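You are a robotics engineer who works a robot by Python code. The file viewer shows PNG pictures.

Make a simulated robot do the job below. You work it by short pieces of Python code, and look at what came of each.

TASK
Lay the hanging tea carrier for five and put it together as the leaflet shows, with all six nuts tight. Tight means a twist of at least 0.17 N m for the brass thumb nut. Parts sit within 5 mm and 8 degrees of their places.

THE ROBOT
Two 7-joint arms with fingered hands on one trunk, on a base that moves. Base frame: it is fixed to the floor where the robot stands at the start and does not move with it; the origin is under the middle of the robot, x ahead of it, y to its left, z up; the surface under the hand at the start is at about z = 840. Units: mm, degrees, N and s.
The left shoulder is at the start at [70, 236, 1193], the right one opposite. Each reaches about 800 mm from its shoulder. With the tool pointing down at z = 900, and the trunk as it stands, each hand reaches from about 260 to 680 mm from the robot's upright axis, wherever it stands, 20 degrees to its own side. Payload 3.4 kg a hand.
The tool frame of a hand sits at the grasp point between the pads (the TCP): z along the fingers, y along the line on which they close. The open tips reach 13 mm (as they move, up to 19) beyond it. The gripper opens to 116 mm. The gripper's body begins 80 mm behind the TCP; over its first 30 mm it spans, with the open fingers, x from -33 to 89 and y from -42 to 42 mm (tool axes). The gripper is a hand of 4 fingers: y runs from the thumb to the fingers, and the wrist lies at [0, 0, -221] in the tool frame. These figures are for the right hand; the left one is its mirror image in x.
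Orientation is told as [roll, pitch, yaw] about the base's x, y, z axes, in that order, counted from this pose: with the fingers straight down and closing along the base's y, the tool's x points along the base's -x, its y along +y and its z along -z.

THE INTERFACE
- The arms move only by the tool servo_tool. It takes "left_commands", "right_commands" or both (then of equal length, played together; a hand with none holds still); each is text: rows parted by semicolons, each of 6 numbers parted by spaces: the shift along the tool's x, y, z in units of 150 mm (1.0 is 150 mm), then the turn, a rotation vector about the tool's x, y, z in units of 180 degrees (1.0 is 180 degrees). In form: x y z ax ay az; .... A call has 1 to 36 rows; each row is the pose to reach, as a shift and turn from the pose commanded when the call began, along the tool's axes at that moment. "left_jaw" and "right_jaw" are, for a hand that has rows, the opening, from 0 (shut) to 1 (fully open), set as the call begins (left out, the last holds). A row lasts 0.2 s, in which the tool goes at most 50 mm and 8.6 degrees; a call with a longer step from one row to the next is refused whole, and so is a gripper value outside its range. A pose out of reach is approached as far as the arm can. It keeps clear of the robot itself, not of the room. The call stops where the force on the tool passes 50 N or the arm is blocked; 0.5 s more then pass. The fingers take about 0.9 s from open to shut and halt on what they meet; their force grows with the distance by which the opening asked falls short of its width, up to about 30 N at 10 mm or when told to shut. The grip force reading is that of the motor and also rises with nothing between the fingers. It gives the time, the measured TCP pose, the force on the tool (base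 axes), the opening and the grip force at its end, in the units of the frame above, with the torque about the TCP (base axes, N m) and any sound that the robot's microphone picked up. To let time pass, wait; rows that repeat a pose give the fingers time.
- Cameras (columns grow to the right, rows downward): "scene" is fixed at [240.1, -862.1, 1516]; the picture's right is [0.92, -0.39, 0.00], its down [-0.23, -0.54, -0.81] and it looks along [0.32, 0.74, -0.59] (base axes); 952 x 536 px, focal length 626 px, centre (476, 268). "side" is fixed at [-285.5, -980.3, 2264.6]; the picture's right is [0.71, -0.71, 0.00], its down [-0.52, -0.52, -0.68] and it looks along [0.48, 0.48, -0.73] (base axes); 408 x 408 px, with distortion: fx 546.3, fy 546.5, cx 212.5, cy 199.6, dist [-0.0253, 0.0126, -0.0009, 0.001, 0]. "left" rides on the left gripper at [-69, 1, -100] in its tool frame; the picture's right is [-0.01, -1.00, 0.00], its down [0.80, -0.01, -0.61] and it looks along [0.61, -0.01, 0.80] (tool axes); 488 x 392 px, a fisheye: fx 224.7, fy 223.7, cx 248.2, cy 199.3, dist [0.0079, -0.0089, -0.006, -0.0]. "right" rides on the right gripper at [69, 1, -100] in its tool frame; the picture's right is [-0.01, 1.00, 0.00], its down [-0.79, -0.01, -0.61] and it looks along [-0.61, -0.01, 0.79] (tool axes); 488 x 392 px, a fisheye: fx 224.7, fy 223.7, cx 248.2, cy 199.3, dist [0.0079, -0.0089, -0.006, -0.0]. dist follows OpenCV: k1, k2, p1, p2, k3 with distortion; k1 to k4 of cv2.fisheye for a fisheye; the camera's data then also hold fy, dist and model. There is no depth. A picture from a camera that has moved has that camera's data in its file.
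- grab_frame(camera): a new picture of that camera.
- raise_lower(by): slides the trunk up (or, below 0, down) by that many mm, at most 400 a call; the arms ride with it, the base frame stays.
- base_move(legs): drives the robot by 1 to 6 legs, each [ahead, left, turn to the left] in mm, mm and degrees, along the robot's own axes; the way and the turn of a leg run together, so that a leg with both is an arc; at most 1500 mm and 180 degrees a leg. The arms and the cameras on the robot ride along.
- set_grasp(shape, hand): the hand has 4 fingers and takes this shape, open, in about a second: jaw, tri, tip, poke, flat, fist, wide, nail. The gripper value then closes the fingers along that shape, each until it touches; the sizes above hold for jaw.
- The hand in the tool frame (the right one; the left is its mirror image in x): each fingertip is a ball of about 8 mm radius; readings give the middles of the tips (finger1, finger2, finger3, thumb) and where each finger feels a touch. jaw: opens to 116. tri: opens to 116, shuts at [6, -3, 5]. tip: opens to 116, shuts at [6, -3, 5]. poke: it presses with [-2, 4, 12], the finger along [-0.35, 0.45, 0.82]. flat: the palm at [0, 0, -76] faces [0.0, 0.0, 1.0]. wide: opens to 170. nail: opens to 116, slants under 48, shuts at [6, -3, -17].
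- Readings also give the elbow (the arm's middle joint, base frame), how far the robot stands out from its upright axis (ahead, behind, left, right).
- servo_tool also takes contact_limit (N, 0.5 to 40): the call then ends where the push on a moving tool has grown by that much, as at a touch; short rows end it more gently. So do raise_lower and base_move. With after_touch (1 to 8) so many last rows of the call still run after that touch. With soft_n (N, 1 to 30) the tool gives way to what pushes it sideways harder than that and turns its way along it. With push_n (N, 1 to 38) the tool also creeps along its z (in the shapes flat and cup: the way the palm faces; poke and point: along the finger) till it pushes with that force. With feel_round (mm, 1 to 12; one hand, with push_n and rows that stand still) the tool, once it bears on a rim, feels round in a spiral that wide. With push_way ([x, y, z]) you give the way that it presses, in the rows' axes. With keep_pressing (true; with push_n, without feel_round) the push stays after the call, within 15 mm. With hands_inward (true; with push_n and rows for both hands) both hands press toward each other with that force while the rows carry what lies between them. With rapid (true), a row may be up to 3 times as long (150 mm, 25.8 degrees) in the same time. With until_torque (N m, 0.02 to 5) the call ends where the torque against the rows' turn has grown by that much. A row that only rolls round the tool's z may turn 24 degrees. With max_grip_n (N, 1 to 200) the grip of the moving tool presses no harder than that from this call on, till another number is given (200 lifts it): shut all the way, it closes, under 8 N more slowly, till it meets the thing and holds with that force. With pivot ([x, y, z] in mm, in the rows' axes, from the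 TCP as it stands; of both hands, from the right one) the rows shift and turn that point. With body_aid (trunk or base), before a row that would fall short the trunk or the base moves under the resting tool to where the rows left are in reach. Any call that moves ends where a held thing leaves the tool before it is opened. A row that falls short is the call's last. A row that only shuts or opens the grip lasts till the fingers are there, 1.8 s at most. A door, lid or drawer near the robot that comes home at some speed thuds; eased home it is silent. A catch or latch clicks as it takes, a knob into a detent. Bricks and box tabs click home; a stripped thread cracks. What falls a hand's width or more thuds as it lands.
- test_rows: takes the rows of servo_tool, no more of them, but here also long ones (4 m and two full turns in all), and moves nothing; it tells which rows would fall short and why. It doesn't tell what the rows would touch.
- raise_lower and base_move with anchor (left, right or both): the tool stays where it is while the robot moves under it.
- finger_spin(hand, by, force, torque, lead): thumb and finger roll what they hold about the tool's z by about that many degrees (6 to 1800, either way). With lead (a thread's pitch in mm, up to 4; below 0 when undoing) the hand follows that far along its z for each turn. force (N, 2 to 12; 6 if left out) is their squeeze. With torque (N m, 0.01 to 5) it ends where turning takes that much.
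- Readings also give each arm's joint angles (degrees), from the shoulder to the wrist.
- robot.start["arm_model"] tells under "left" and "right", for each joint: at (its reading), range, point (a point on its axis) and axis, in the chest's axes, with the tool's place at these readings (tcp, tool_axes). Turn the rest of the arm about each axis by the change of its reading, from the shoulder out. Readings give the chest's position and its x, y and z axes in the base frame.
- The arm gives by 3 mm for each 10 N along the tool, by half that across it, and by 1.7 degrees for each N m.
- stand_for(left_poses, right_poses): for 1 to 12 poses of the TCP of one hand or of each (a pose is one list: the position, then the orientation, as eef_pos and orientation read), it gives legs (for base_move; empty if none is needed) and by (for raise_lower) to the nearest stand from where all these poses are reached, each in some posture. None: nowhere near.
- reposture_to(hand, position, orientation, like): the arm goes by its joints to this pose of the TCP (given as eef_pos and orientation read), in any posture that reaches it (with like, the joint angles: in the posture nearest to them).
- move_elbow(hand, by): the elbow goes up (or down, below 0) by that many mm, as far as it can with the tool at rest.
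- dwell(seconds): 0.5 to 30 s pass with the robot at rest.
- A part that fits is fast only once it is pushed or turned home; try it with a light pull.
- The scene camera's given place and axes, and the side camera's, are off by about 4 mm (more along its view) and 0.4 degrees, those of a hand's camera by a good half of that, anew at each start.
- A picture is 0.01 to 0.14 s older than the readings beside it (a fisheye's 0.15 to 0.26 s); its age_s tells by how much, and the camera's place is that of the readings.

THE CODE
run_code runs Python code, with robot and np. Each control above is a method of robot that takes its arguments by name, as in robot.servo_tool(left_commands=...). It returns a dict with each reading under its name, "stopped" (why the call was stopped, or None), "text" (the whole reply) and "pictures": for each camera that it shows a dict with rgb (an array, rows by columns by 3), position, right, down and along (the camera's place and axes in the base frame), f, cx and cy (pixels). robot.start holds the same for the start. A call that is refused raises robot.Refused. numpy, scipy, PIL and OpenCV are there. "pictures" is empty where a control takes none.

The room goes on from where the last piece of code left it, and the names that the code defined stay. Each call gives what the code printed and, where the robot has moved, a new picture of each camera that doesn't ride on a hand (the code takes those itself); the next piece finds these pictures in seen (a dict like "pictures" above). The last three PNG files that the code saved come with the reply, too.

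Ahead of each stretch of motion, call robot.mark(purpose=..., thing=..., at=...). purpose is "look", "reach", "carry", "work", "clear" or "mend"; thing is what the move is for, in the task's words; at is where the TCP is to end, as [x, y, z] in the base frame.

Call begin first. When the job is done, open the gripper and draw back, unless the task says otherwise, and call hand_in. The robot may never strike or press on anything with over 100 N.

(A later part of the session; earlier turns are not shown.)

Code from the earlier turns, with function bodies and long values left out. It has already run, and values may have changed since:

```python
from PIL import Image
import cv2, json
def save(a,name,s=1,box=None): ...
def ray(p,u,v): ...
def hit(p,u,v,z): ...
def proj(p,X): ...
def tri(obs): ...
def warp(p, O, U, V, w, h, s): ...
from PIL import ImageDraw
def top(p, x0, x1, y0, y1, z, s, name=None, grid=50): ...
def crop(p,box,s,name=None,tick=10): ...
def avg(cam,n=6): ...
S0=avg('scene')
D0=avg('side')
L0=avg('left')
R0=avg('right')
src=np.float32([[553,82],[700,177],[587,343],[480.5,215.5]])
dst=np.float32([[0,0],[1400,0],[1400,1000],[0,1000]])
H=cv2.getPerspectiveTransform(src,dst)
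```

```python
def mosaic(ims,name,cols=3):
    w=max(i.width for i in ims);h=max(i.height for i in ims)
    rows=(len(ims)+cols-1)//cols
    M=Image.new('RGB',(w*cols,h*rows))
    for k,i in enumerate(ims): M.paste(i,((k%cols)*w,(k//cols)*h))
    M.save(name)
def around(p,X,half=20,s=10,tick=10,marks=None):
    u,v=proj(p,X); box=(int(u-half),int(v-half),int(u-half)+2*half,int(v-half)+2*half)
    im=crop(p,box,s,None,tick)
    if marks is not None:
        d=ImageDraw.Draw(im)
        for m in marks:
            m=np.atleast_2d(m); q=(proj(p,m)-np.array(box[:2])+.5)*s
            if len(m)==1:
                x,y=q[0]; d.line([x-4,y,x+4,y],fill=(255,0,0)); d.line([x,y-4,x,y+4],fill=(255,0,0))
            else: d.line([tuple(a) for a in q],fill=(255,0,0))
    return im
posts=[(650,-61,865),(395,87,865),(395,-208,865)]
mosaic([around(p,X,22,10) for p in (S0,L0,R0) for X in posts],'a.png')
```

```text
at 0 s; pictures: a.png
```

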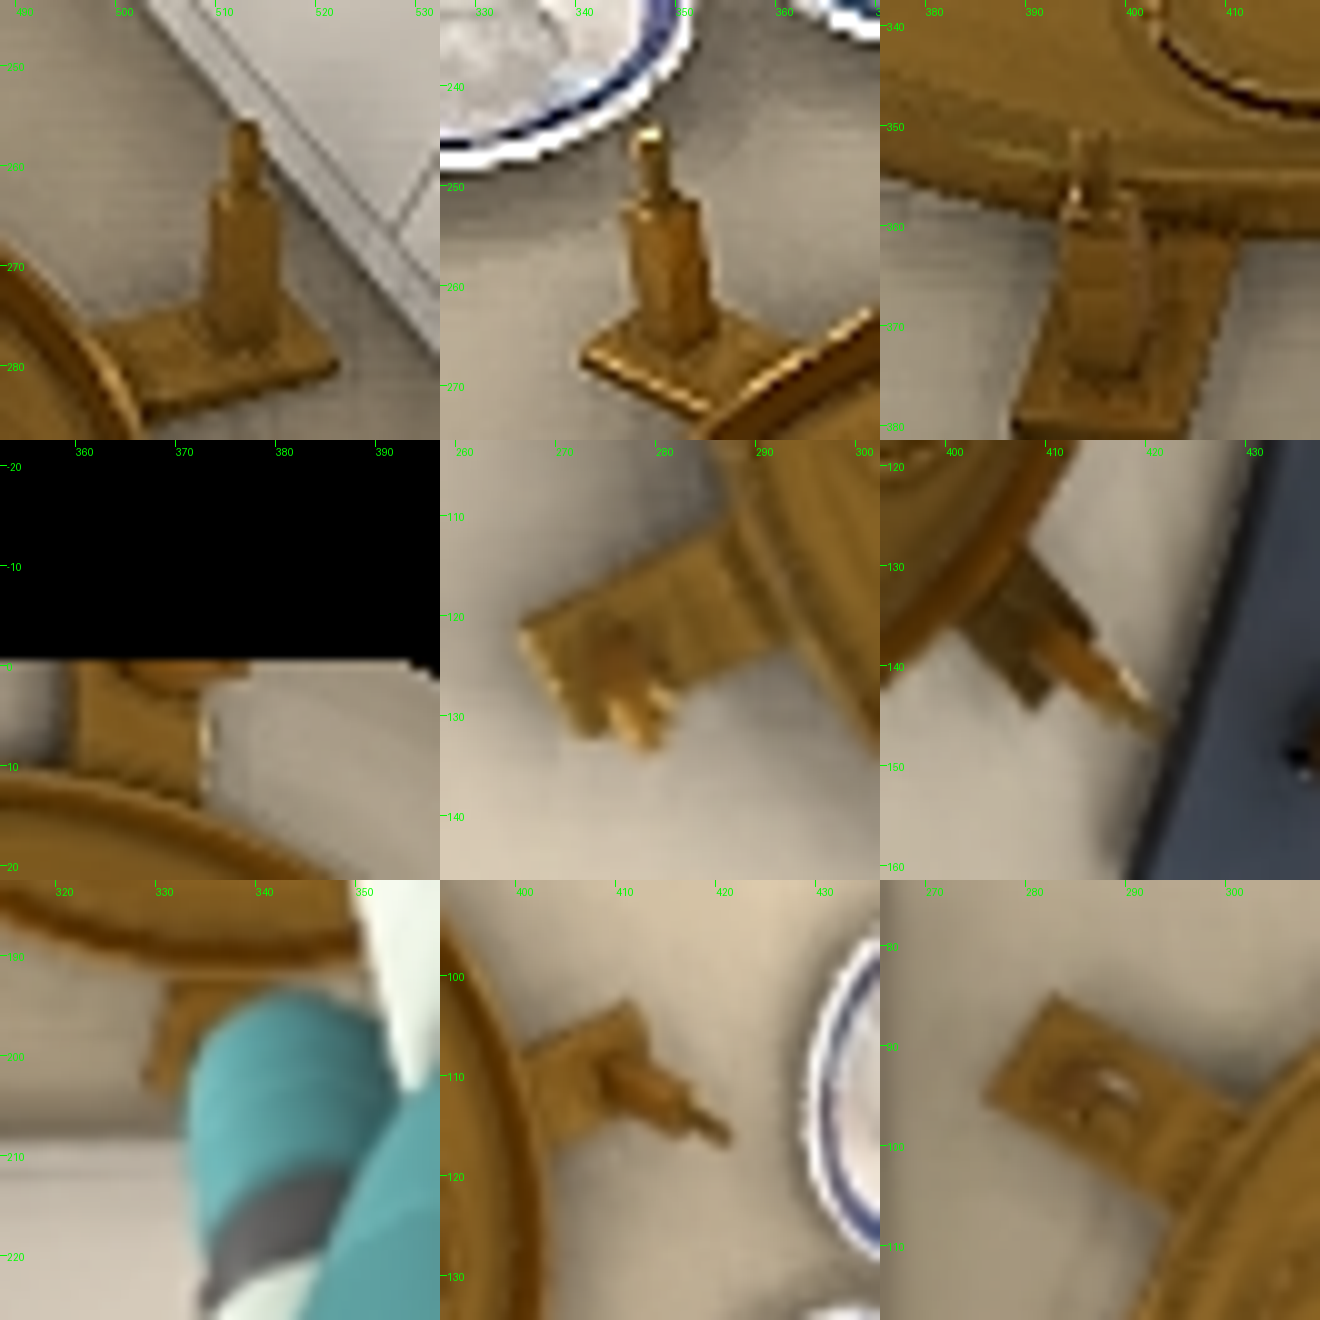

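```python
print('Lpost tip',tri([(S0,347.3,244.5),(L0,278.7,132),(R0,421,116.2)]))
print('Rpost tip',tri([(S0,396.5,351),(L0,420.7,145.8),(R0,289,97)]))
print('Lpost shoulder',tri([(S0,348.5,252.2),(R0,416.5,113.6)]))
print('Lpost base',tri([(S0,350,264.5),(L0,276.5,123.5),(R0,409,110)]))
print('lug corner',tri([(S0,340.4,267),(L0,274,132.5),(R0,411.5,102.5)]))
print('lug corner R',tri([(S0,388.7,379.3),(R0,283,85),(L0,408.7,144.6)]), tri([(S0,405.8,380),(R0,276,95.3),(L0,415.5,137)]))
for nm,a,b in [('tip1',(628.5,201.5),(279.5,177)),('col1',(627,216.5),(279,181.7)),('bend1',(625,236),(278,188)),('bend1b',(668,274.5),(293.7,193.3)),('low1',(665.5,325.5),(293.3,211.7)),('sock1',(683,315.3),(299.3,205.3)),
  ('tip2',(662.7,229.5),(297.6,188)),('col2',(660.5,244.5),(297,193)),('bend2',(658,266),(296.3,199.7)),('bend2b',(699,302),(310.3,204.5)),('low2',(696,355),(309.3,223)),('sock2',(712.7,344),(315.3,216)),
  ('tip3',(702,260),(316.6,200.3)),('col3',(698.6,277),(316,205.5)),('bend3',(695,297),(315,212)),('bend3b',(736,333),(327.8,215.7)),('sock3',(746,375),(332.3,227.3))]:
    X,e=tri([(S0,*a),(D0,*b)]); print(nm,X.round(1),e)
mosaic([crop(R0,(155,80,250,200),8),crop(R0,(170,235,265,305),8)],'a.png',2)
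crop(R0,(390,85,488,270),6,'b.png')
crop(S0,(430,130,530,240),9,'c.png')
```

```text
Lpost tip (array([392.90989931,  91.91340234, 884.20238682]), [1.3, 3.8, 3.1])
Rpost tip (array([ 392.40088546, -208.77407575,  884.40674813]), [1.4, 1.1, 1.1])
Lpost shoulder (array([392.89894941,  81.92286746, 874.56393311]), [0.3, 0.3])
Lpost base (array([393.06835331,  90.39778275, 840.0096163 ]), [1.2, 3.7, 4.0])
lug corner (array([374.64157495,  93.87026374, 838.02346722]), [1.4, 3.8, 2.8])
lug corner R (array([ 375.57078617, -213.99752335,  839.70368385]), [0.7, 1.6, 2.2]) (array([ 397.11106194, -226.76327611,  841.06040942]), [1.5, 1.0, 2.4])
tip1 [ 695.9 -287.1 1104.3] [4.9, 4.9]
col1 [ 700.3 -284.1 1078.9] [4.6, 4.6]
bend1 [ 706.6 -278.8 1043. ] [4.7, 4.7]
bend1b [ 798.5 -279.3  951.1] [4.3, 4.3]
low1 [ 823.6 -273.1  835.1] [4.5, 4.5]
sock1 [ 851.1 -276.7  850.4] [5.4, 5.4]
tip2 [ 703.  -352.3 1098.2] [4.4, 4.4]
col2 [ 704.9 -351.8 1075. ] [4.5, 4.5]
bend2 [ 711.8 -348.5 1037.6] [4.2, 4.2]
bend2b [ 797.8 -350.4  951.4] [4.7, 4.7]
low2 [ 829.6 -342.3  827.4] [5.9, 5.9]
sock2 [ 856.  -344.8  844. ] [5.3, 5.3]
tip3 [ 702.8 -424.4 1099.3] [5.0, 5.0]
col3 [ 705.9 -423.6 1073.6] [4.5, 4.5]
bend3 [ 709.4 -422.8 1041.7] [4.7, 4.7]
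bend3b [ 802.1 -419.9  948.5] [5.6, 5.6]
sock3 [ 852.5 -419.6  848.3] [5.2, 5.2]
at 0 s; pictures: a.png, b.png, c.png
```

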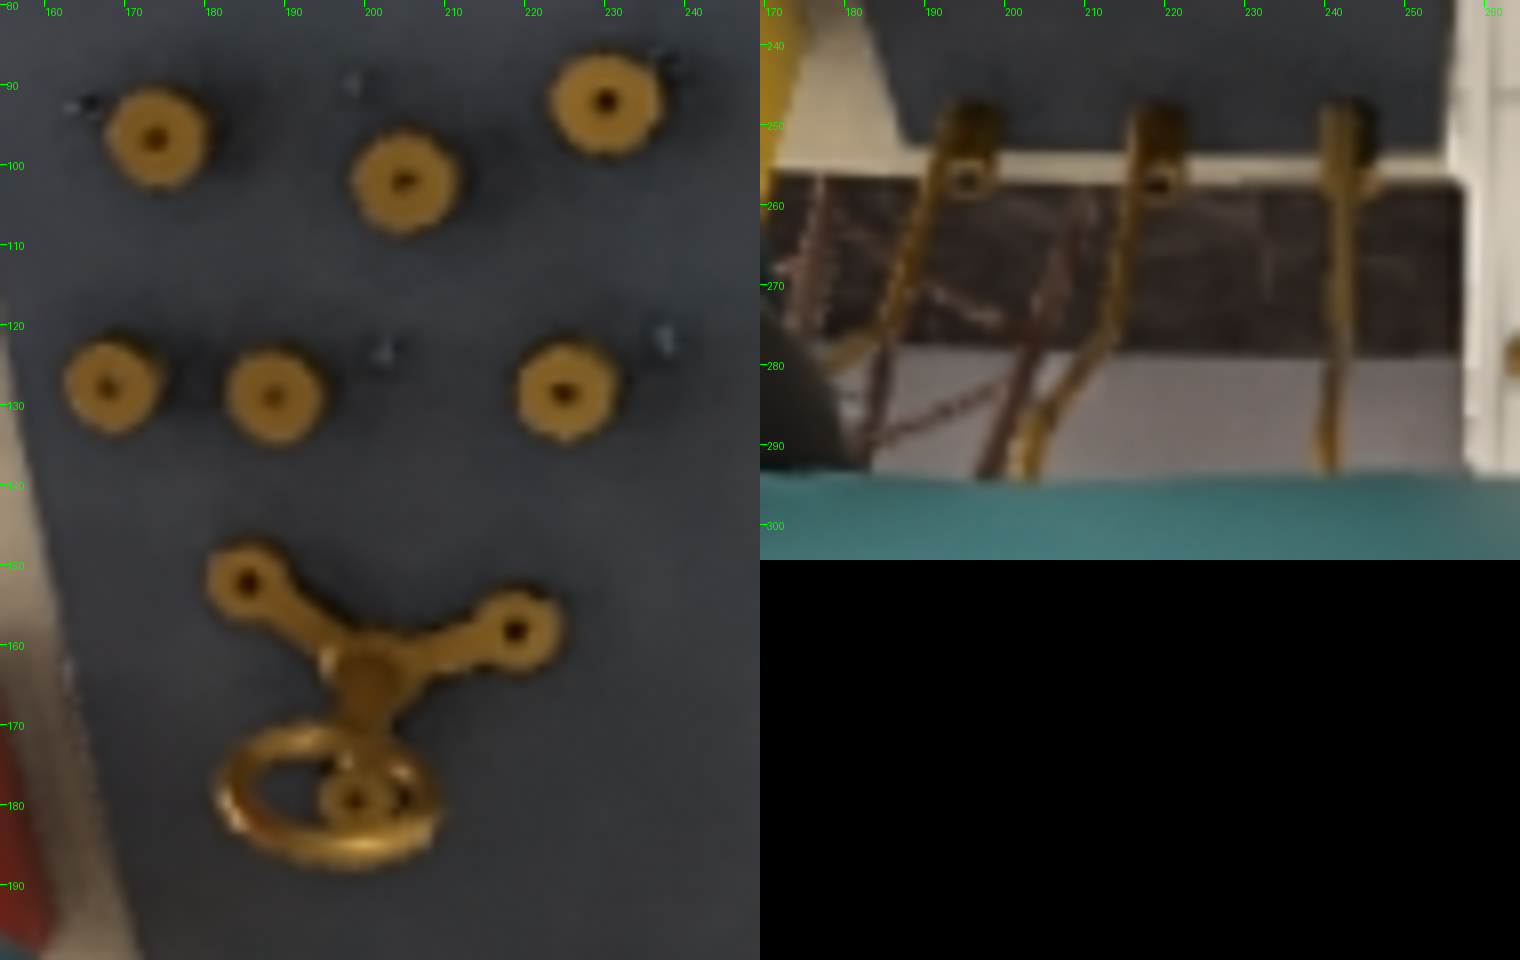

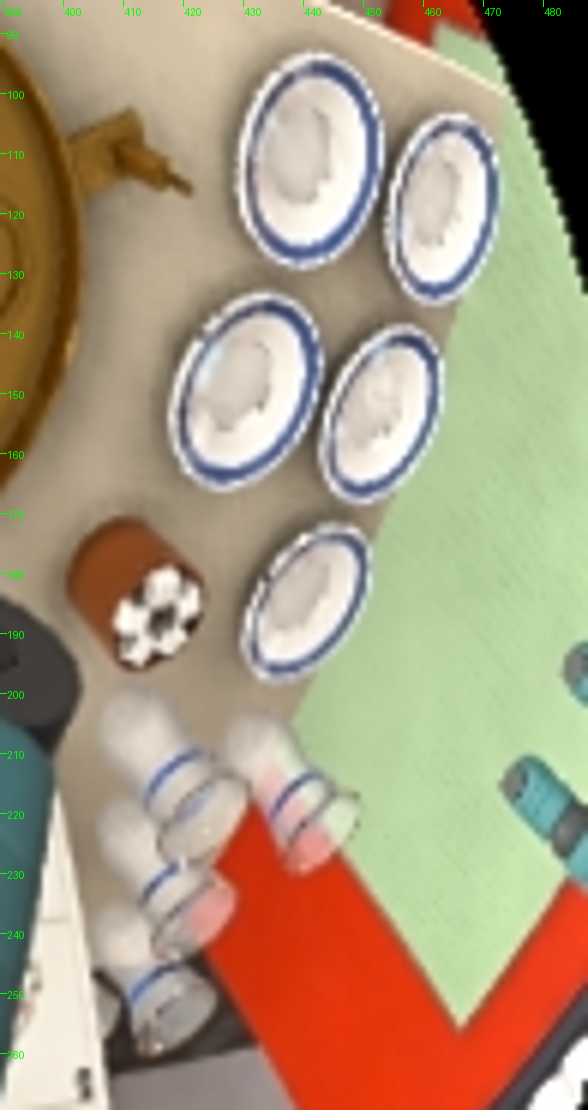

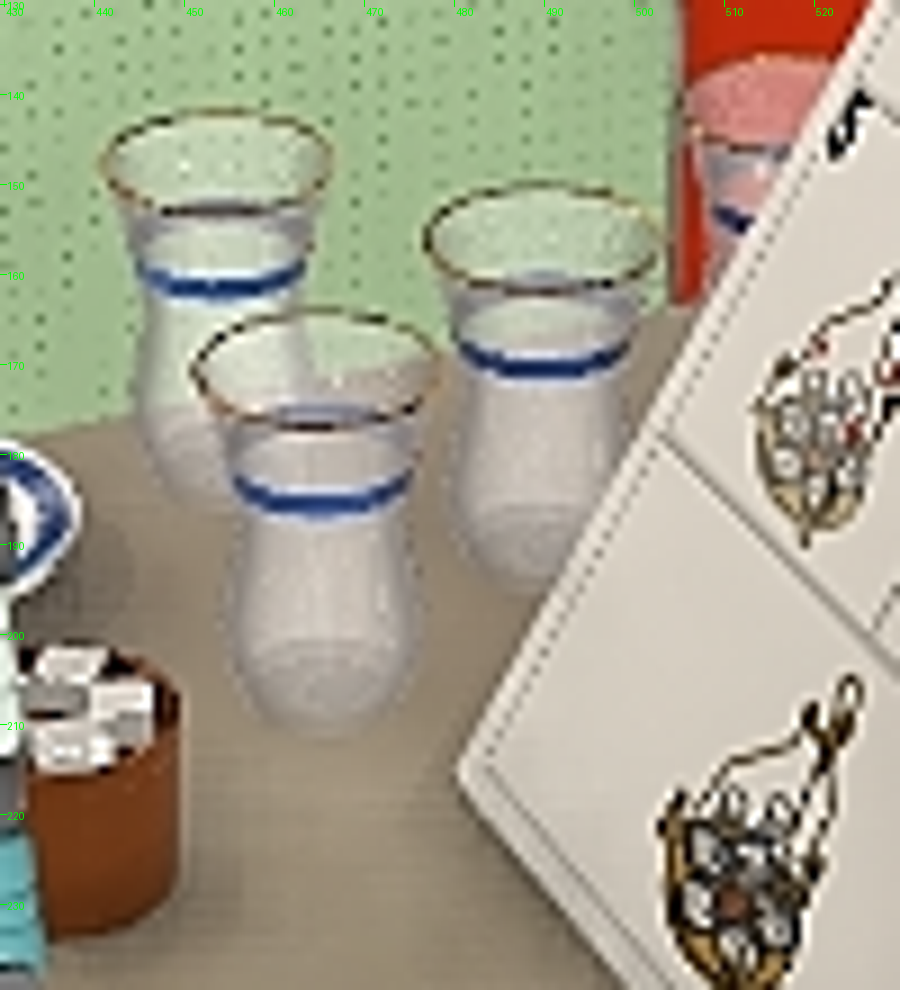

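```python
from scipy.optimize import least_squares
from scipy.spatial.transform import Rotation as Rot
from scipy.ndimage import map_coordinates, gaussian_filter1d
def circ(c,r,n=72):
    a=np.linspace(0,2*np.pi,n+1); return np.stack([c[0]+r*np.cos(a),c[1]+r*np.sin(a),np.full(n+1,c[2])],-1)
def blue(p):
    a=p['rgb'].astype(float); return (a[...,2]-a[...,0])/(a.sum(-1)/3+40)
def ridge(p,F,c,r,w=7,n=48,thr=0.25,angs=None):
    out=[]
    rs=np.linspace(r-w,r+w,57)
    for a in (np.linspace(0,2*np.pi,n,endpoint=False) if angs is None else angs):
        X=np.stack([c[0]+rs*np.cos(a),c[1]+rs*np.sin(a),np.full(len(rs),c[2])],-1)
        q=proj(p,X)
        if q.min()<1 or q[:,0].max()>F.shape[1]-2 or q[:,1].max()>F.shape[0]-2: continue
        f=map_coordinates(F,[q[:,1],q[:,0]],order=1)
        k=f.argmax()
        if f[k]<thr or k<3 or k>len(rs)-4: continue
        if max(f[0],f[-1])>0.5*f[k]: continue
        wv=np.clip(f-0.5*f[k],0,None); out.append((q*wv[:,None]).sum(0)/wv.sum())
    return np.array(out)
def fitc(p,pts,z,r=None):
    X=np.array([hit(p,u,v,z) for u,v in pts])[:,:2]
    m=X.mean(0); r0=np.linalg.norm(X-m,axis=1).mean()
    if r is None:
        s=least_squares(lambda a:np.linalg.norm(X-a[:2],axis=1)-a[2],[*m,r0],loss='soft_l1',f_scale=.5)
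    else:
        s=least_squares(lambda a:np.linalg.norm(X-a[:2],axis=1)-r,[*m],loss='soft_l1',f_scale=.5)
    return s.x,np.std(s.fun),len(pts)
sau0=[(375,190),(375,297),(485,190),(485,297),(594,297)]
CAM={'S':S0,'D':D0,'L':L0,'R':R0}
cobs=[]
for i,c in enumerate(sau0):
    for k,p in CAM.items():
        cc=np.array([*c,852.]);r=42
        F=blue(p)
        ok=True
        for w in (14,10,7):
            pts=ridge(p,F,cc,r,w)
            if len(pts)<8: ok=False;break
            x,e,n=fitc(p,pts,852); cc[:2]=x[:2]; r=x[2]
        if ok:
            print(i,k,x.round(1),round(e,2),n); cobs.append((k,i,pts))
```

```text
0 S [374.4 191.2  41.5] 0.41 34
0 D [367.2 203.5  41.1] 0.25 27
0 L [369.7 199.9  42.1] 0.17 48
0 R [375.1 191.6  41. ] 0.2 28
1 S [374.6 300.9  41.2] 0.59 31
1 D [366.9 313.2  41.4] 0.35 24
1 L [368.9 311.2  42.1] 0.18 36
1 R [374.7 300.1  41.2] 0.3 12
2 S [484.5 191.6  41.4] 0.37 26
2 D [477.2 203.6  41. ] 0.34 23
2 L [480.7 200.1  42. ] 0.15 48
2 R [484.  191.9  40.9] 0.22 27
3 S [485.7 300.5  42.3] 0.28 12
3 D [476.9 313.3  41.2] 0.26 27
3 L [480.1 311.3  42.1] 0.14 48
3 R [483.9 300.3  40.8] 0.12 11
4 S [594.9 301.6  41.3] 0.5 20
4 L [591.  311.5  42. ] 0.1 37
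at 0 s; pictures: none, as the robot has not moved
```

```python
crop(D0,(0,220,280,408),5,'a.png',20)
crop(S0,(130,300,450,536),4,'b.png',20)
def Rof(o):
    return Rot.from_euler('xyz',o,degrees=True).as_matrix()@np.diag([-1.,1,-1])
st=robot.start
def tipsW(r,h):
    return np.array(r[h+'_eef_pos'])+np.array(r[h+'_fingertips'])@Rof(r[h+'_orientation']).T
def ball(p,X,r=8):
    o=np.array(p['position']); d=X-o; d/=np.linalg.norm(d); a=np.cross(d,[0.1,0.2,1]); a/=np.linalg.norm(a); b=np.cross(d,a)
    t=np.linspace(0,2*np.pi,25); return X+r*(np.cos(t)[:,None]*a+np.sin(t)[:,None]*b)
tr=tipsW(st,'right'); tl=tipsW(st,'left')
mosaic([around(S0,tr.mean(0),45,6,10,[ball(S0,t) for t in tr]),around(D0,tl.mean(0),30,9,10,[ball(D0,t) for t in tl]),around(D0,tr.mean(0),30,9,10,[ball(D0,t) for t in tr]),
 around(R0,tr[[0,1]].mean(0),54,5,10,[ball(R0,t) for t in tr]),around(R0,tr[[2,3]].mean(0),54,5,10,[ball(R0,t) for t in tr]),around(L0,tl[[0,1]].mean(0),54,5,10,[ball(L0,t) for t in tl])],'c.png',3)
```

```text
at 0 s; pictures: a.png, b.png, c.png
```

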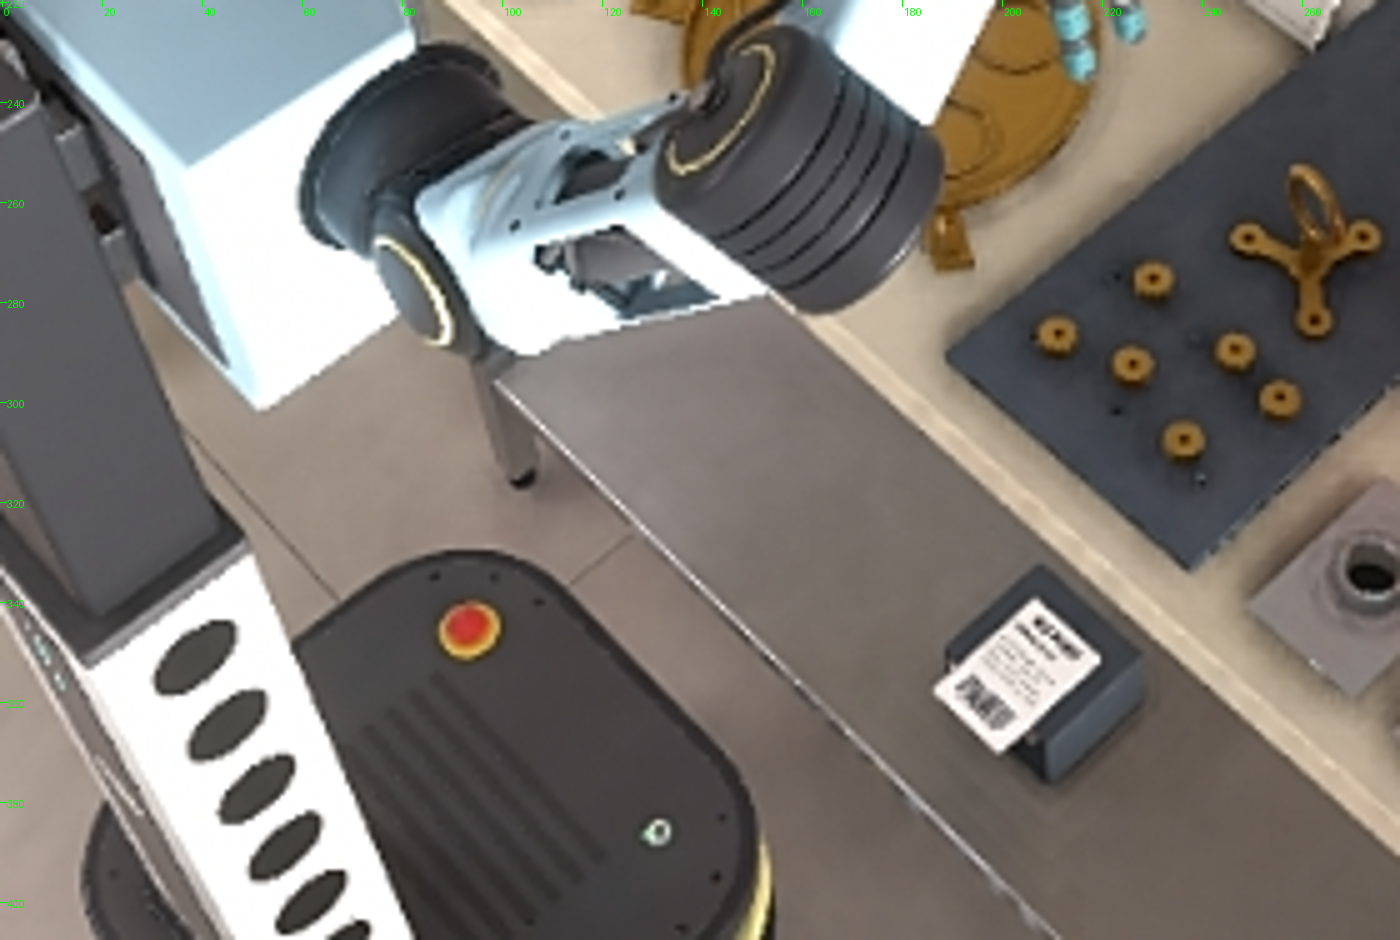

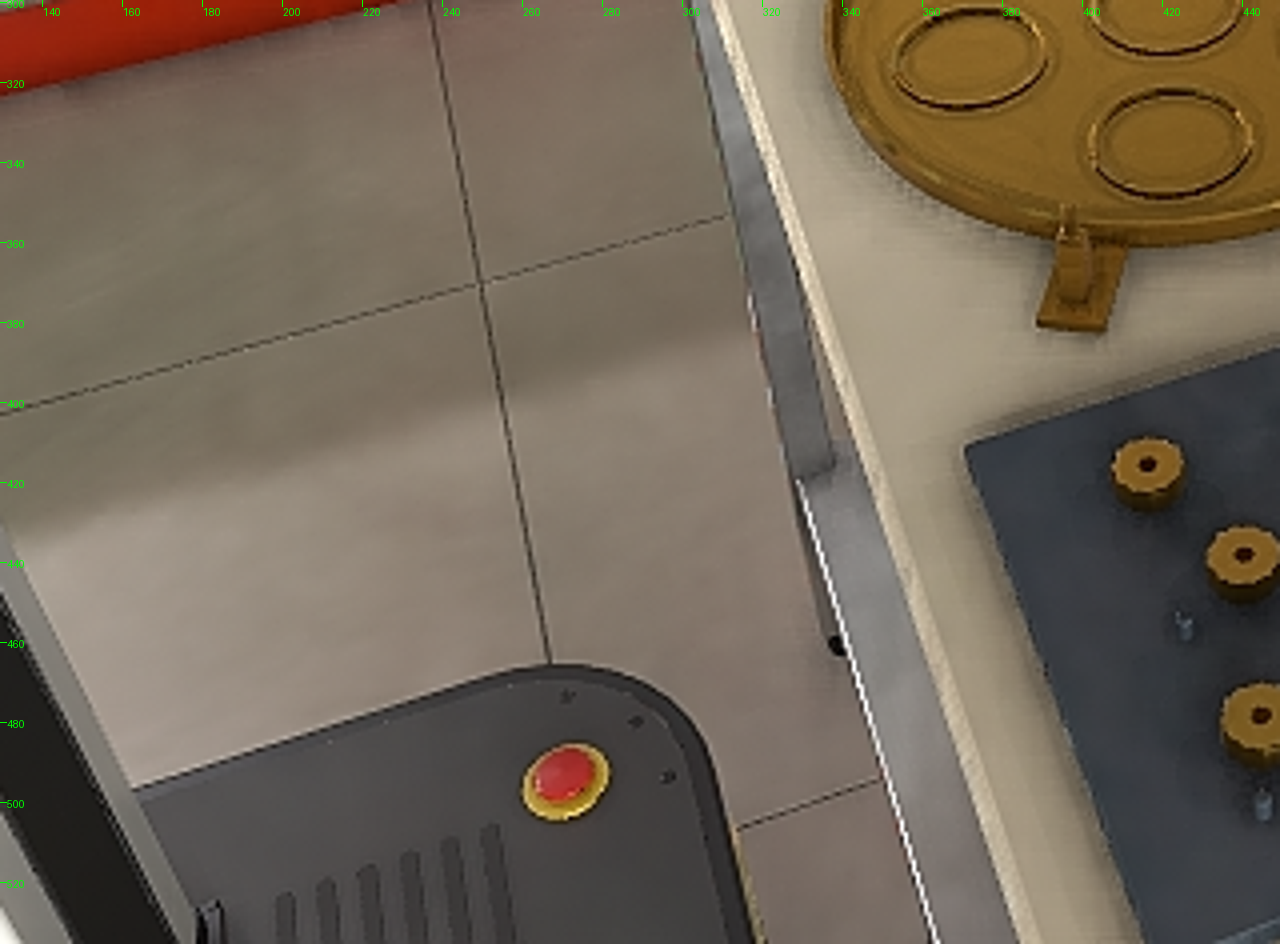

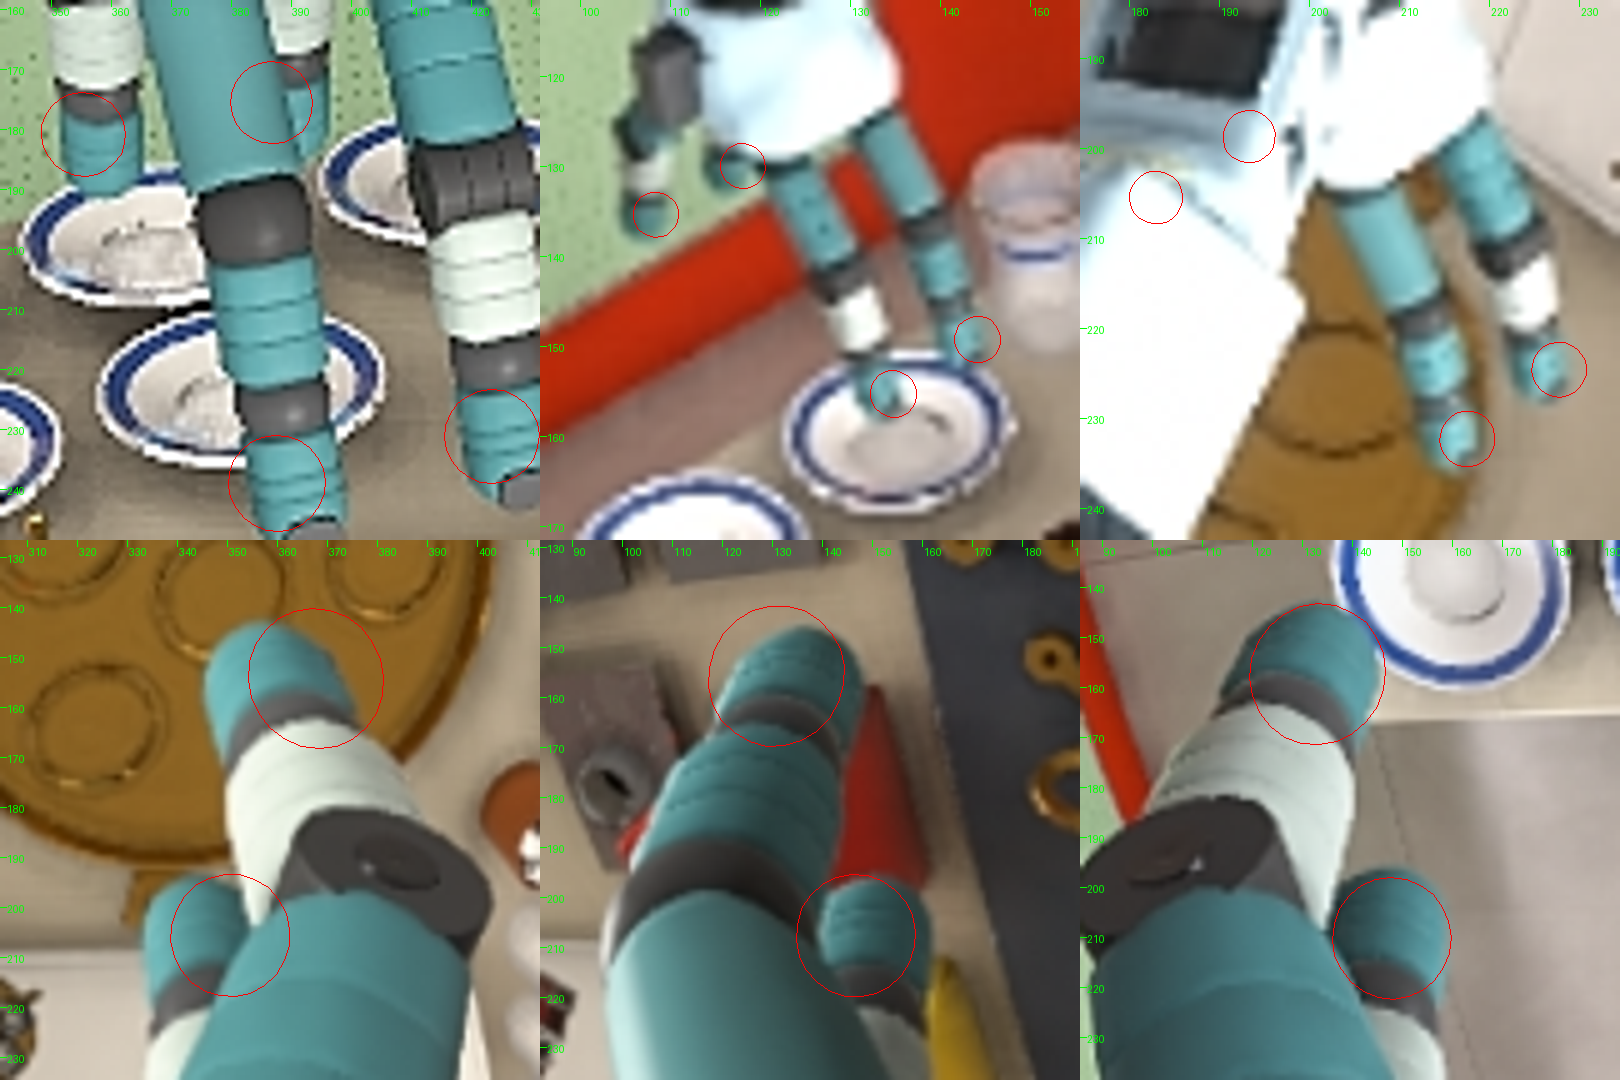

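```python
def corr(p,c):
    # c: 3 shift (cam axes, mm), 3 rot (cam axes, deg)
    q=dict(p); B=np.array([p['right'],p['down'],p['along']]).T
    U,_,Vt=np.linalg.svd(B); B=U@Vt
    q['position']=np.array(p['position'])+B@c[:3]
    B2=B@Rot.from_rotvec(np.radians(c[3:6])).as_matrix()
    q['right'],q['down'],q['along']=B2.T
    return q
def rays(p,pts):
    pts=np.atleast_2d(pts); fx=p['f']; fy=p.get('fy',fx); m=p.get('model')
    xd=(pts[:,0]-p['cx'])/fx; yd=(pts[:,1]-p['cy'])/fy
    if m=='fisheye':
        td=np.hypot(xd,yd)+1e-12; k=p['dist']; t=td.copy()
        for _ in range(8): t=td/(1+k[0]*t**2+k[1]*t**4+k[2]*t**6+k[3]*t**8)
        s=np.sin(t)/td; d=np.stack([xd*s,yd*s,np.cos(t)],-1)
    elif m=='radial':
        K=np.array([[fx,0,p['cx']],[0,fy,p['cy']],[0,0,1.]])
        q=cv2.undistortPoints(pts[:,None,:].astype(float),K,np.array(p['dist']))[:,0]
        d=np.c_[q,np.ones(len(q))]
    else: d=np.stack([xd,yd,np.ones(len(xd))],-1)
    w=d@np.array([p['right'],p['down'],p['along']]); return w/np.linalg.norm(w,axis=1)[:,None]
def hits(p,pts,z):
    d=rays(p,pts); o=np.array(p['position']); return o+d*((z-o[2])/d[:,2])[:,None]
def cres(p,pts,c,r):
    X=hits(p,pts,c[2]); v=X[:,:2]-c[:2]; n=np.linalg.norm(v,axis=1); u=v/n[:,None]
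    Y=np.c_[c[:2]+u*r,np.full(len(u),c[2])]
    T=np.c_[-u[:,1],u[:,0],np.zeros(len(u))]
    a=proj(p,Y); t=proj(p,Y+T*.5)-a; t/=np.linalg.norm(t,axis=1)[:,None]
    d=pts-a; return d[:,0]*t[:,1]-d[:,1]*t[:,0]
def dark(p,u,v,h=2):
    g=p['rgb'].astype(float).sum(-1)
    for _ in range(2):
        iu,iv=int(round(u)),int(round(v)); w=g[iv-h:iv+h+1,iu-h:iu+h+1]
        w=np.clip(np.median(w)*0.95-w,0,None); yy,xx=np.mgrid[-h:h+1,-h:h+1]
        u=iu+(w*xx).sum()/w.sum(); v=iv+(w*yy).sum()/w.sum()
    return u,v
pobs=[]
S_={'n1':(416.5,415.5),'n2':(469.3,406.2),'n3':(440.5,437.8),'n4':(489.2,446.7),'n5':(444.8,478.2),'n6':(498.8,474.5),'h1':(520.7,404),'h2':(572.7,418.3),'h3':(533.3,446.7)}
R_={'n1':(230.25,92.1),'n2':(225,128.6),'n3':(205,102.1),'n4':(188.9,129.1),'n5':(174,96.9),'n6':(168,128),'h1':(218.9,158.25),'h2':(198.9,179.5),'h3':(185.5,152.25)}
D_={'n1':(1058,333),'n2':(1153,277),'n3':(1133,363),'n4':(1235,349),'n5':(1184,438),'n6':(1280,397),'h1':(1248,237),'h2':(1363,237),'h3':(1314,319)}
for n in S_:
    pobs.append(('S',n,dark(S0,*S_[n],3),.25)); pobs.append(('R',n,dark(R0,*R_[n]),.25)); pobs.append(('D',n,dark(D0,D_[n][0]/5-.5,220+D_[n][1]/5-.5),.3))
pobs+=[('S','Lt',(347.3,244.5),.5),('L','Lt',(278.7,132),.6),('R','Lt',(421,116.2),.5),('S','Rt',(396.5,351),.6),('L','Rt',(420.7,145.8),.6),('R','Rt',(289,97),1),
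 ('S','c1',(340.4,267),.5),('L','c1',(274,132.5),.6),('R','c1',(411.5,102.5),.6),('S','c2',(388.7,379.3),.5),('R','c2',(283,85),.6),('L','c2',(408.7,144.6),.6),('S','c3',(405.8,380),.5),('R','c3',(276,95.3),.6),('L','c3',(415.5,137),.6),
 ('S','estop',(130+565/4-.5,300+772/4-.5),.7),('D','estop',(468/5-.5,220+624/5-.5),.5),('R','estop',(338,24),.7),
 ('R','sock3',(195.4,257),.5),('R','sock2',(219.25,257.6),.5)]
for nm,a,b in [('tip1',(628.5,201.5),(279.5,177)),('col1',(627,216.5),(279,181.7)),('bend1',(625,236),(278,188)),('bend1b',(668,274.5),(293.7,193.3)),('low1',(665.5,325.5),(293.3,211.7)),('sock1',(683,315.3),(299.3,205.3)),
  ('tip2',(662.7,229.5),(297.6,188)),('col2',(660.5,244.5),(297,193)),('bend2',(658,266),(296.3,199.7)),('bend2b',(699,302),(310.3,204.5)),('low2',(696,355),(309.3,223)),('sock2',(712.7,344),(315.3,216)),
  ('tip3',(702,260),(316.6,200.3)),('col3',(698.6,277),(316,205.5)),('bend3',(695,297),(315,212)),('bend3b',(736,333),(327.8,215.7)),('sock3',(746,375),(332.3,227.3))]:
    pobs+=[('S',nm,a,.6),('D',nm,b,.5)]
PICS={'S':('scene',S0),'D':('side',D0),'L':('left',L0),'R':('right',R0)}
def bundle(PICS,pobs,cobs,cinit,verbose=True):
    # cobs: (pic, circle name, pts); cinit: name -> (x,y,group); groups: name->(z,r)
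    cams=['scene','side','left','right']
    names=sorted({o[1] for o in pobs})
    X0=[tri([(PICS[k][1],*uv) for k,n,uv,s in pobs if n==nm])[0] for nm in names]
    cn=list(cinit['c']); gn=list(cinit['g'])
    hp=[k for k in PICS if PICS[k][0] in('left','right')]
    x0=np.concatenate([np.zeros(24),np.zeros(6*len(hp)),np.ravel(X0),np.ravel([cinit['c'][c][:2] for c in cn]),np.ravel([cinit['g'][g] for g in gn])])
    sig={'scene':[3,3,6,.3,.3,.3],'side':[3,3,6,.3,.3,.3],'left':[1.6,1.6,3,.18,.18,.18],'right':[1.6,1.6,3,.18,.18,.18]}
    def unpack(x):
        C={c:x[6*i:6*i+6] for i,c in enumerate(cams)}; o=24
        E={k:x[o+6*i:o+6*i+6] for i,k in enumerate(hp)}; o+=6*len(hp)
        X={n:x[o+3*i:o+3*i+3] for i,n in enumerate(names)}; o+=3*len(names)
        Cc={n:x[o+2*i:o+2*i+2] for i,n in enumerate(cn)}; o+=2*len(cn)
        G={n:x[o+2*i:o+2*i+2] for i,n in enumerate(gn)}
        return C,E,X,Cc,G
    def f(x):
        C,E,X,Cc,G=unpack(x); Q={k:corr(p,C[c]+E.get(k,0)) for k,(c,p) in PICS.items()}
        res=[C[c]/sig[c] for c in cams]+[E[k]/np.array([.4,.4,.4,.08,.08,.08]) for k in hp]
        for k,n,uv,s in pobs: res.append((proj(Q[k],X[n])-uv)/s)
        for k,n,pts in cobs:
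            z,r=G[cinit['c'][n][2]]; res.append(cres(Q[k],pts,np.array([*Cc[n],z]),r)/(0.25*np.sqrt(max(len(pts)/6,1))))
        return np.concatenate(res)
    s=least_squares(f,x0,loss='soft_l1',f_scale=2,x_scale='jac',max_nfev=40)
    out=unpack(s.x)
    if verbose:
        print('rms',np.sqrt(np.mean(s.fun**2)))
        for d in out:
            for k,v in d.items(): print(k,v.round(2 if len(v)==6 else 1),end='; ')
            print()
    return out
cinit={'c':{i:(*sau0[i],'sau') for i in range(5)},'g':{'sau':(852,42)}}
out=bundle(PICS,pobs,cobs,cinit)
CC=out[0]
```

```text
rms 0.26297599631075425
scene [ 1.14 -1.07  3.72  0.1  -0.29  0.09]; side [ 1.56  0.05 -4.47  0.02  0.18 -0.04]; left [ 1.   -0.77  1.62  0.07  0.07  0.28]; right [ 1.25 -0.44 -4.16  0.02  0.14  0.05]; 
L [ 0.06 -0.05  0.03  0.01  0.01  0.04]; R [ 0.07 -0.03 -0.06  0.    0.03  0.01]; 
Lt [391.1  92.2 888.6]; Rt [ 391.2 -206.2  887.9]; bend1 [ 694.  -293.5 1060. ]; bend1b [ 780.1 -296.2  973.3]; bend2 [ 697.  -363.  1056.3]; bend2b [ 777.9 -366.6  975.3]; bend3 [ 693.3 -436.7 1062. ]; bend3b [ 781.1 -435.1  974.2]; c1 [372.9  94.1 842.9]; c2 [ 373.8 -211.9  843.1]; c3 [ 395.6 -224.7  844.7]; col1 [ 689.  -297.5 1093.7]; col2 [ 692.3 -364.8 1091. ]; col3 [ 691.7 -436.1 1091. ]; estop [137.9 118.7 254.5]; h1 [ 525.7 -340.6  855. ]; h2 [ 578.6 -390.7  854.9]; h3 [ 509.  -411.2  854.7]; low1 [ 798.1 -295.3  868.5]; low2 [ 801.6 -364.4  864.8]; n1 [ 385.1 -310.   862.8]; n2 [ 456.6 -322.8  863.2]; n3 [ 401.8 -357.6  862.8]; n4 [ 454.1 -394.6  862.9]; n5 [ 385.8 -416.2  862.7]; n6 [ 448.  -437.5  863.5]; sock1 [ 827.  -297.1  880.9]; sock2 [ 827.9 -365.8  879.1]; sock3 [ 826.4 -436.1  880.8]; tip1 [ 685.8 -299.6 1117.6]; tip2 [ 691.4 -364.4 1112.5]; tip3 [ 690.6 -435.7 1114.5]; 
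0 [371.6 196.9]; 1 [371.4 306.9]; 2 [481.4 196.9]; 3 [481.4 306.7]; 4 [591.  306.6]; 
sau [853.7  41.5];
at 0 s; pictures: none, as the robot has not moved
```

```python
def fix(p,cam): return corr(p,CC[cam])
S,D,L,R=fix(S0,'scene'),fix(D0,'side'),fix(L0,'left'),fix(R0,'right')
def over(p,box,s,curves,name=None,tick=10):
    im=crop(p,box,s,None,tick); d=ImageDraw.Draw(im)
    for m in curves:
        m=np.atleast_2d(m); q=(proj(p,m)-np.array(box[:2])+.5)*s
        if len(m)==1:
            x,y=q[0]; d.line([x-4,y,x+4,y],fill=(255,0,0)); d.line([x,y-4,x,y+4],fill=(255,0,0))
        else: d.line([tuple(a) for a in q],fill=(255,0,0))
    if name: im.save(name)
    return im
mosaic([top(p,320,690,-240,120,846,2.1,grid=20) for p in (S,L)],'a.png',2)
# glasses: rim centres
G={'g1':[(S,(464.5,170.5)),(D,(165.7,148)),(R,(423,221))],'g2':[(S,(453.3,147.3)),(D,(150,132)),(R,(443.3,222.5))],'g3':[(S,(489.5,155.7)),(D,(173.5,134)),(R,(421.5,236.5))],'g4':[(S,(518.5,141)),(D,(182,118.5)),(R,(418.5,252.5))]}
for g,o in G.items():
    X,e=tri([(p,*uv) for p,uv in o]); print(g,X.round(1),e)
print('g5',hit(D,196.5,130,930))
print('bowl',tri([(L,235.3,11.5),(D,158.3,174),(R,415.7,187.3)]))
# table corner, mat corners
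print('mat',tri([(S,371.2,411.5),(D,189,290),(R,257,64)]), tri([(D,237.5,333),(R,148.7,74)]))
print('base',[hit(D,u,v,235).round() for u,v in [(128,358),(145,375),(70,340)]],[hit(S,u,v,235).round() for u,v in [(312,505),(318,535),(200,485)]])
print('shelf',tri([(S,329,419),(D,99.5,296)]),tri([(S,338.5,461),(D,104,315.5)]))
print('leaflet',tri([(S,553,82),(D,207,95.5)]),tri([(S,700,177),(D,299.5,152)]),tri([(S,587,343),(D,262.5,229),(R,257.5,210.5)]),hit(S,480.5,215.5,840))
```

```text
g1 [666.2 209.3 924.8] [0.9, 0.9, 1.7]
g2 [685.3 323.1 922.8] [1.6, 0.7, 2.0]
g3 [740.2 251.5 922.6] [2.8, 1.6, 3.7]
g4 [834.8 305.7 914.8] [4.4, 0.8, 4.2]
g5 [814.27455906 200.26212428 930.        ]
bowl (array([582.61860358, 161.12223351, 881.26683831]), [0.1, 0.8, 0.7])
mat (array([ 334.45080844, -262.03911926,  844.07279775]), [0.6, 1.5, 1.1]) (array([ 334.6615833 , -470.20663988,  842.91194835]), [0.3, 0.3])
base [array([205., -18., 235.]), array([ 207., -122.,  235.]), array([ 86., 213., 235.])] [array([219.,  63., 235.]), array([217., -16., 235.]), array([-15., 220., 235.])]
shelf (array([307.9755199 , 310.56697943, 219.47433106]), [1.9, 1.9]) (array([312.56268725, 331.33264124,  19.91656844]), [1.4, 1.4])
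leaflet (array([ 829.79400022,  158.75741853, 1102.74567979]), [0.8, 0.8]) (array([ 828.9443679 , -263.41096835, 1104.59266984]), [1.0, 1.0]) (array([ 683.45349458, -257.4284919 ,  840.77279163]), [0.5, 0.9, 0.4]) [682.05114222 164.3967262  840.        ]
at 0 s; pictures: a.png
```

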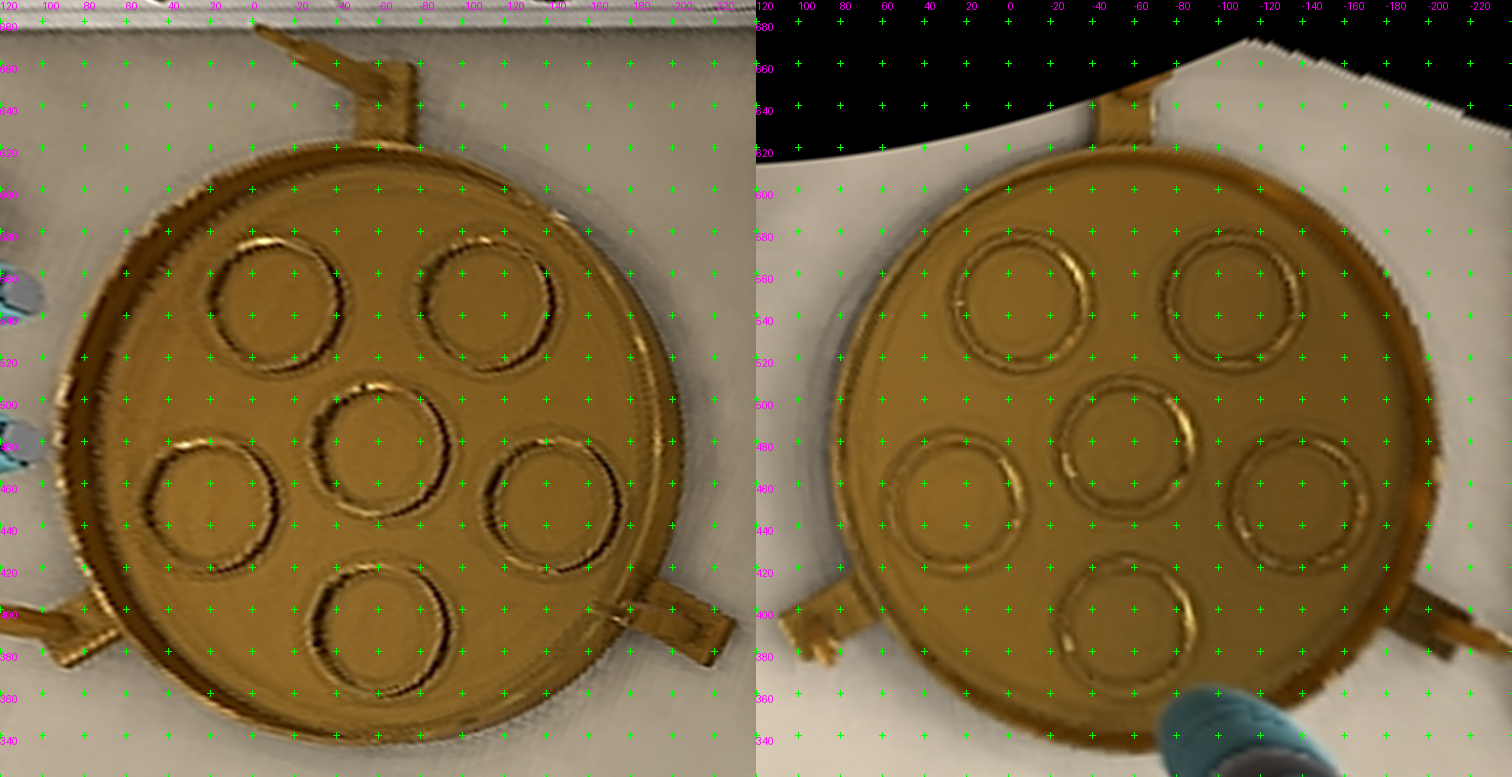

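```python
TC=np.array([477.3,-57.0])
def onplane(p,u,v,axis,val):
    o,d=ray(p,u,v); return o+d*(val-o[axis])/d[axis]
for k,y in zip('123',(-297,-366.5,-436.3)):
    for nm in ('tip','col','bend','low','sock'):
        for n2 in (nm+k,nm+k+'b'):
            for o in pobs:
                if o[0]=='S' and o[1]==n2: print(n2,onplane(S,*o[2],1,y).round(1),end='; ')
    print()
gl=[(666.2,209.3),(685.3,323.1),(740.2,251.5)]
prof=[(838,15),(850,21),(862,22),(885,18.5),(898,21),(924,27.5)]
cur=[circ((*g,z),r) for g in gl for z,r in prof]+[circ((582.6,161.1,881),28),circ((582.6,161.1,838),27)]
over(S,(415,130,515,240),9,cur,'a.png')
cur=[circ((x,y,855),47.5) for x,y in [(371.5,196.9),(371.4,306.9)]]+[circ((371.5,196.9,843),20)]
mosaic([over(S,(285,190,365,260),10,cur),over(L,(130,100,250,170),7,cur)],'b.png',2)
ringc=[TC+85.5*np.array([np.cos(a),np.sin(a)]) for a in np.radians([36,108,180,252,324])]
cur=[circ((*c,842.5),31) for c in ringc+[TC]]+[circ((*TC,853),141)]
mosaic([over(S,(325,240,530,390),4,cur),over(L,(260,0,430,170),4.5,cur),over(R,(270,60,430,210),4.5,cur)],'c.png',2)
```

```text
tip1 [ 688.1 -297.  1115.9]; col1 [ 689.5 -297.  1093.4]; bend1 [ 691.3 -297.  1062.9]; bend1b [ 779. -297.  974.]; low1 [ 796.4 -297.   870.4]; sock1 [ 827.2 -297.   880.8]; 
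tip2 [ 689.4 -366.5 1114.2]; col2 [ 690.7 -366.5 1092.4]; bend2 [ 693.6 -366.5 1059.6]; bend2b [ 777.8 -366.5  975.1]; low2 [ 799.5 -366.5  867.7]; sock2 [ 826.9 -366.5  879.7]; 
tip3 [ 690.  -436.3 1115. ]; col3 [ 691.4 -436.3 1091.2]; bend3 [ 693.7 -436.3 1061.7]; bend3b [ 779.6 -436.3  975.7]; sock3 [ 825.8 -436.3  881.3];
at 0 s; pictures: a.png, b.png, c.png
```

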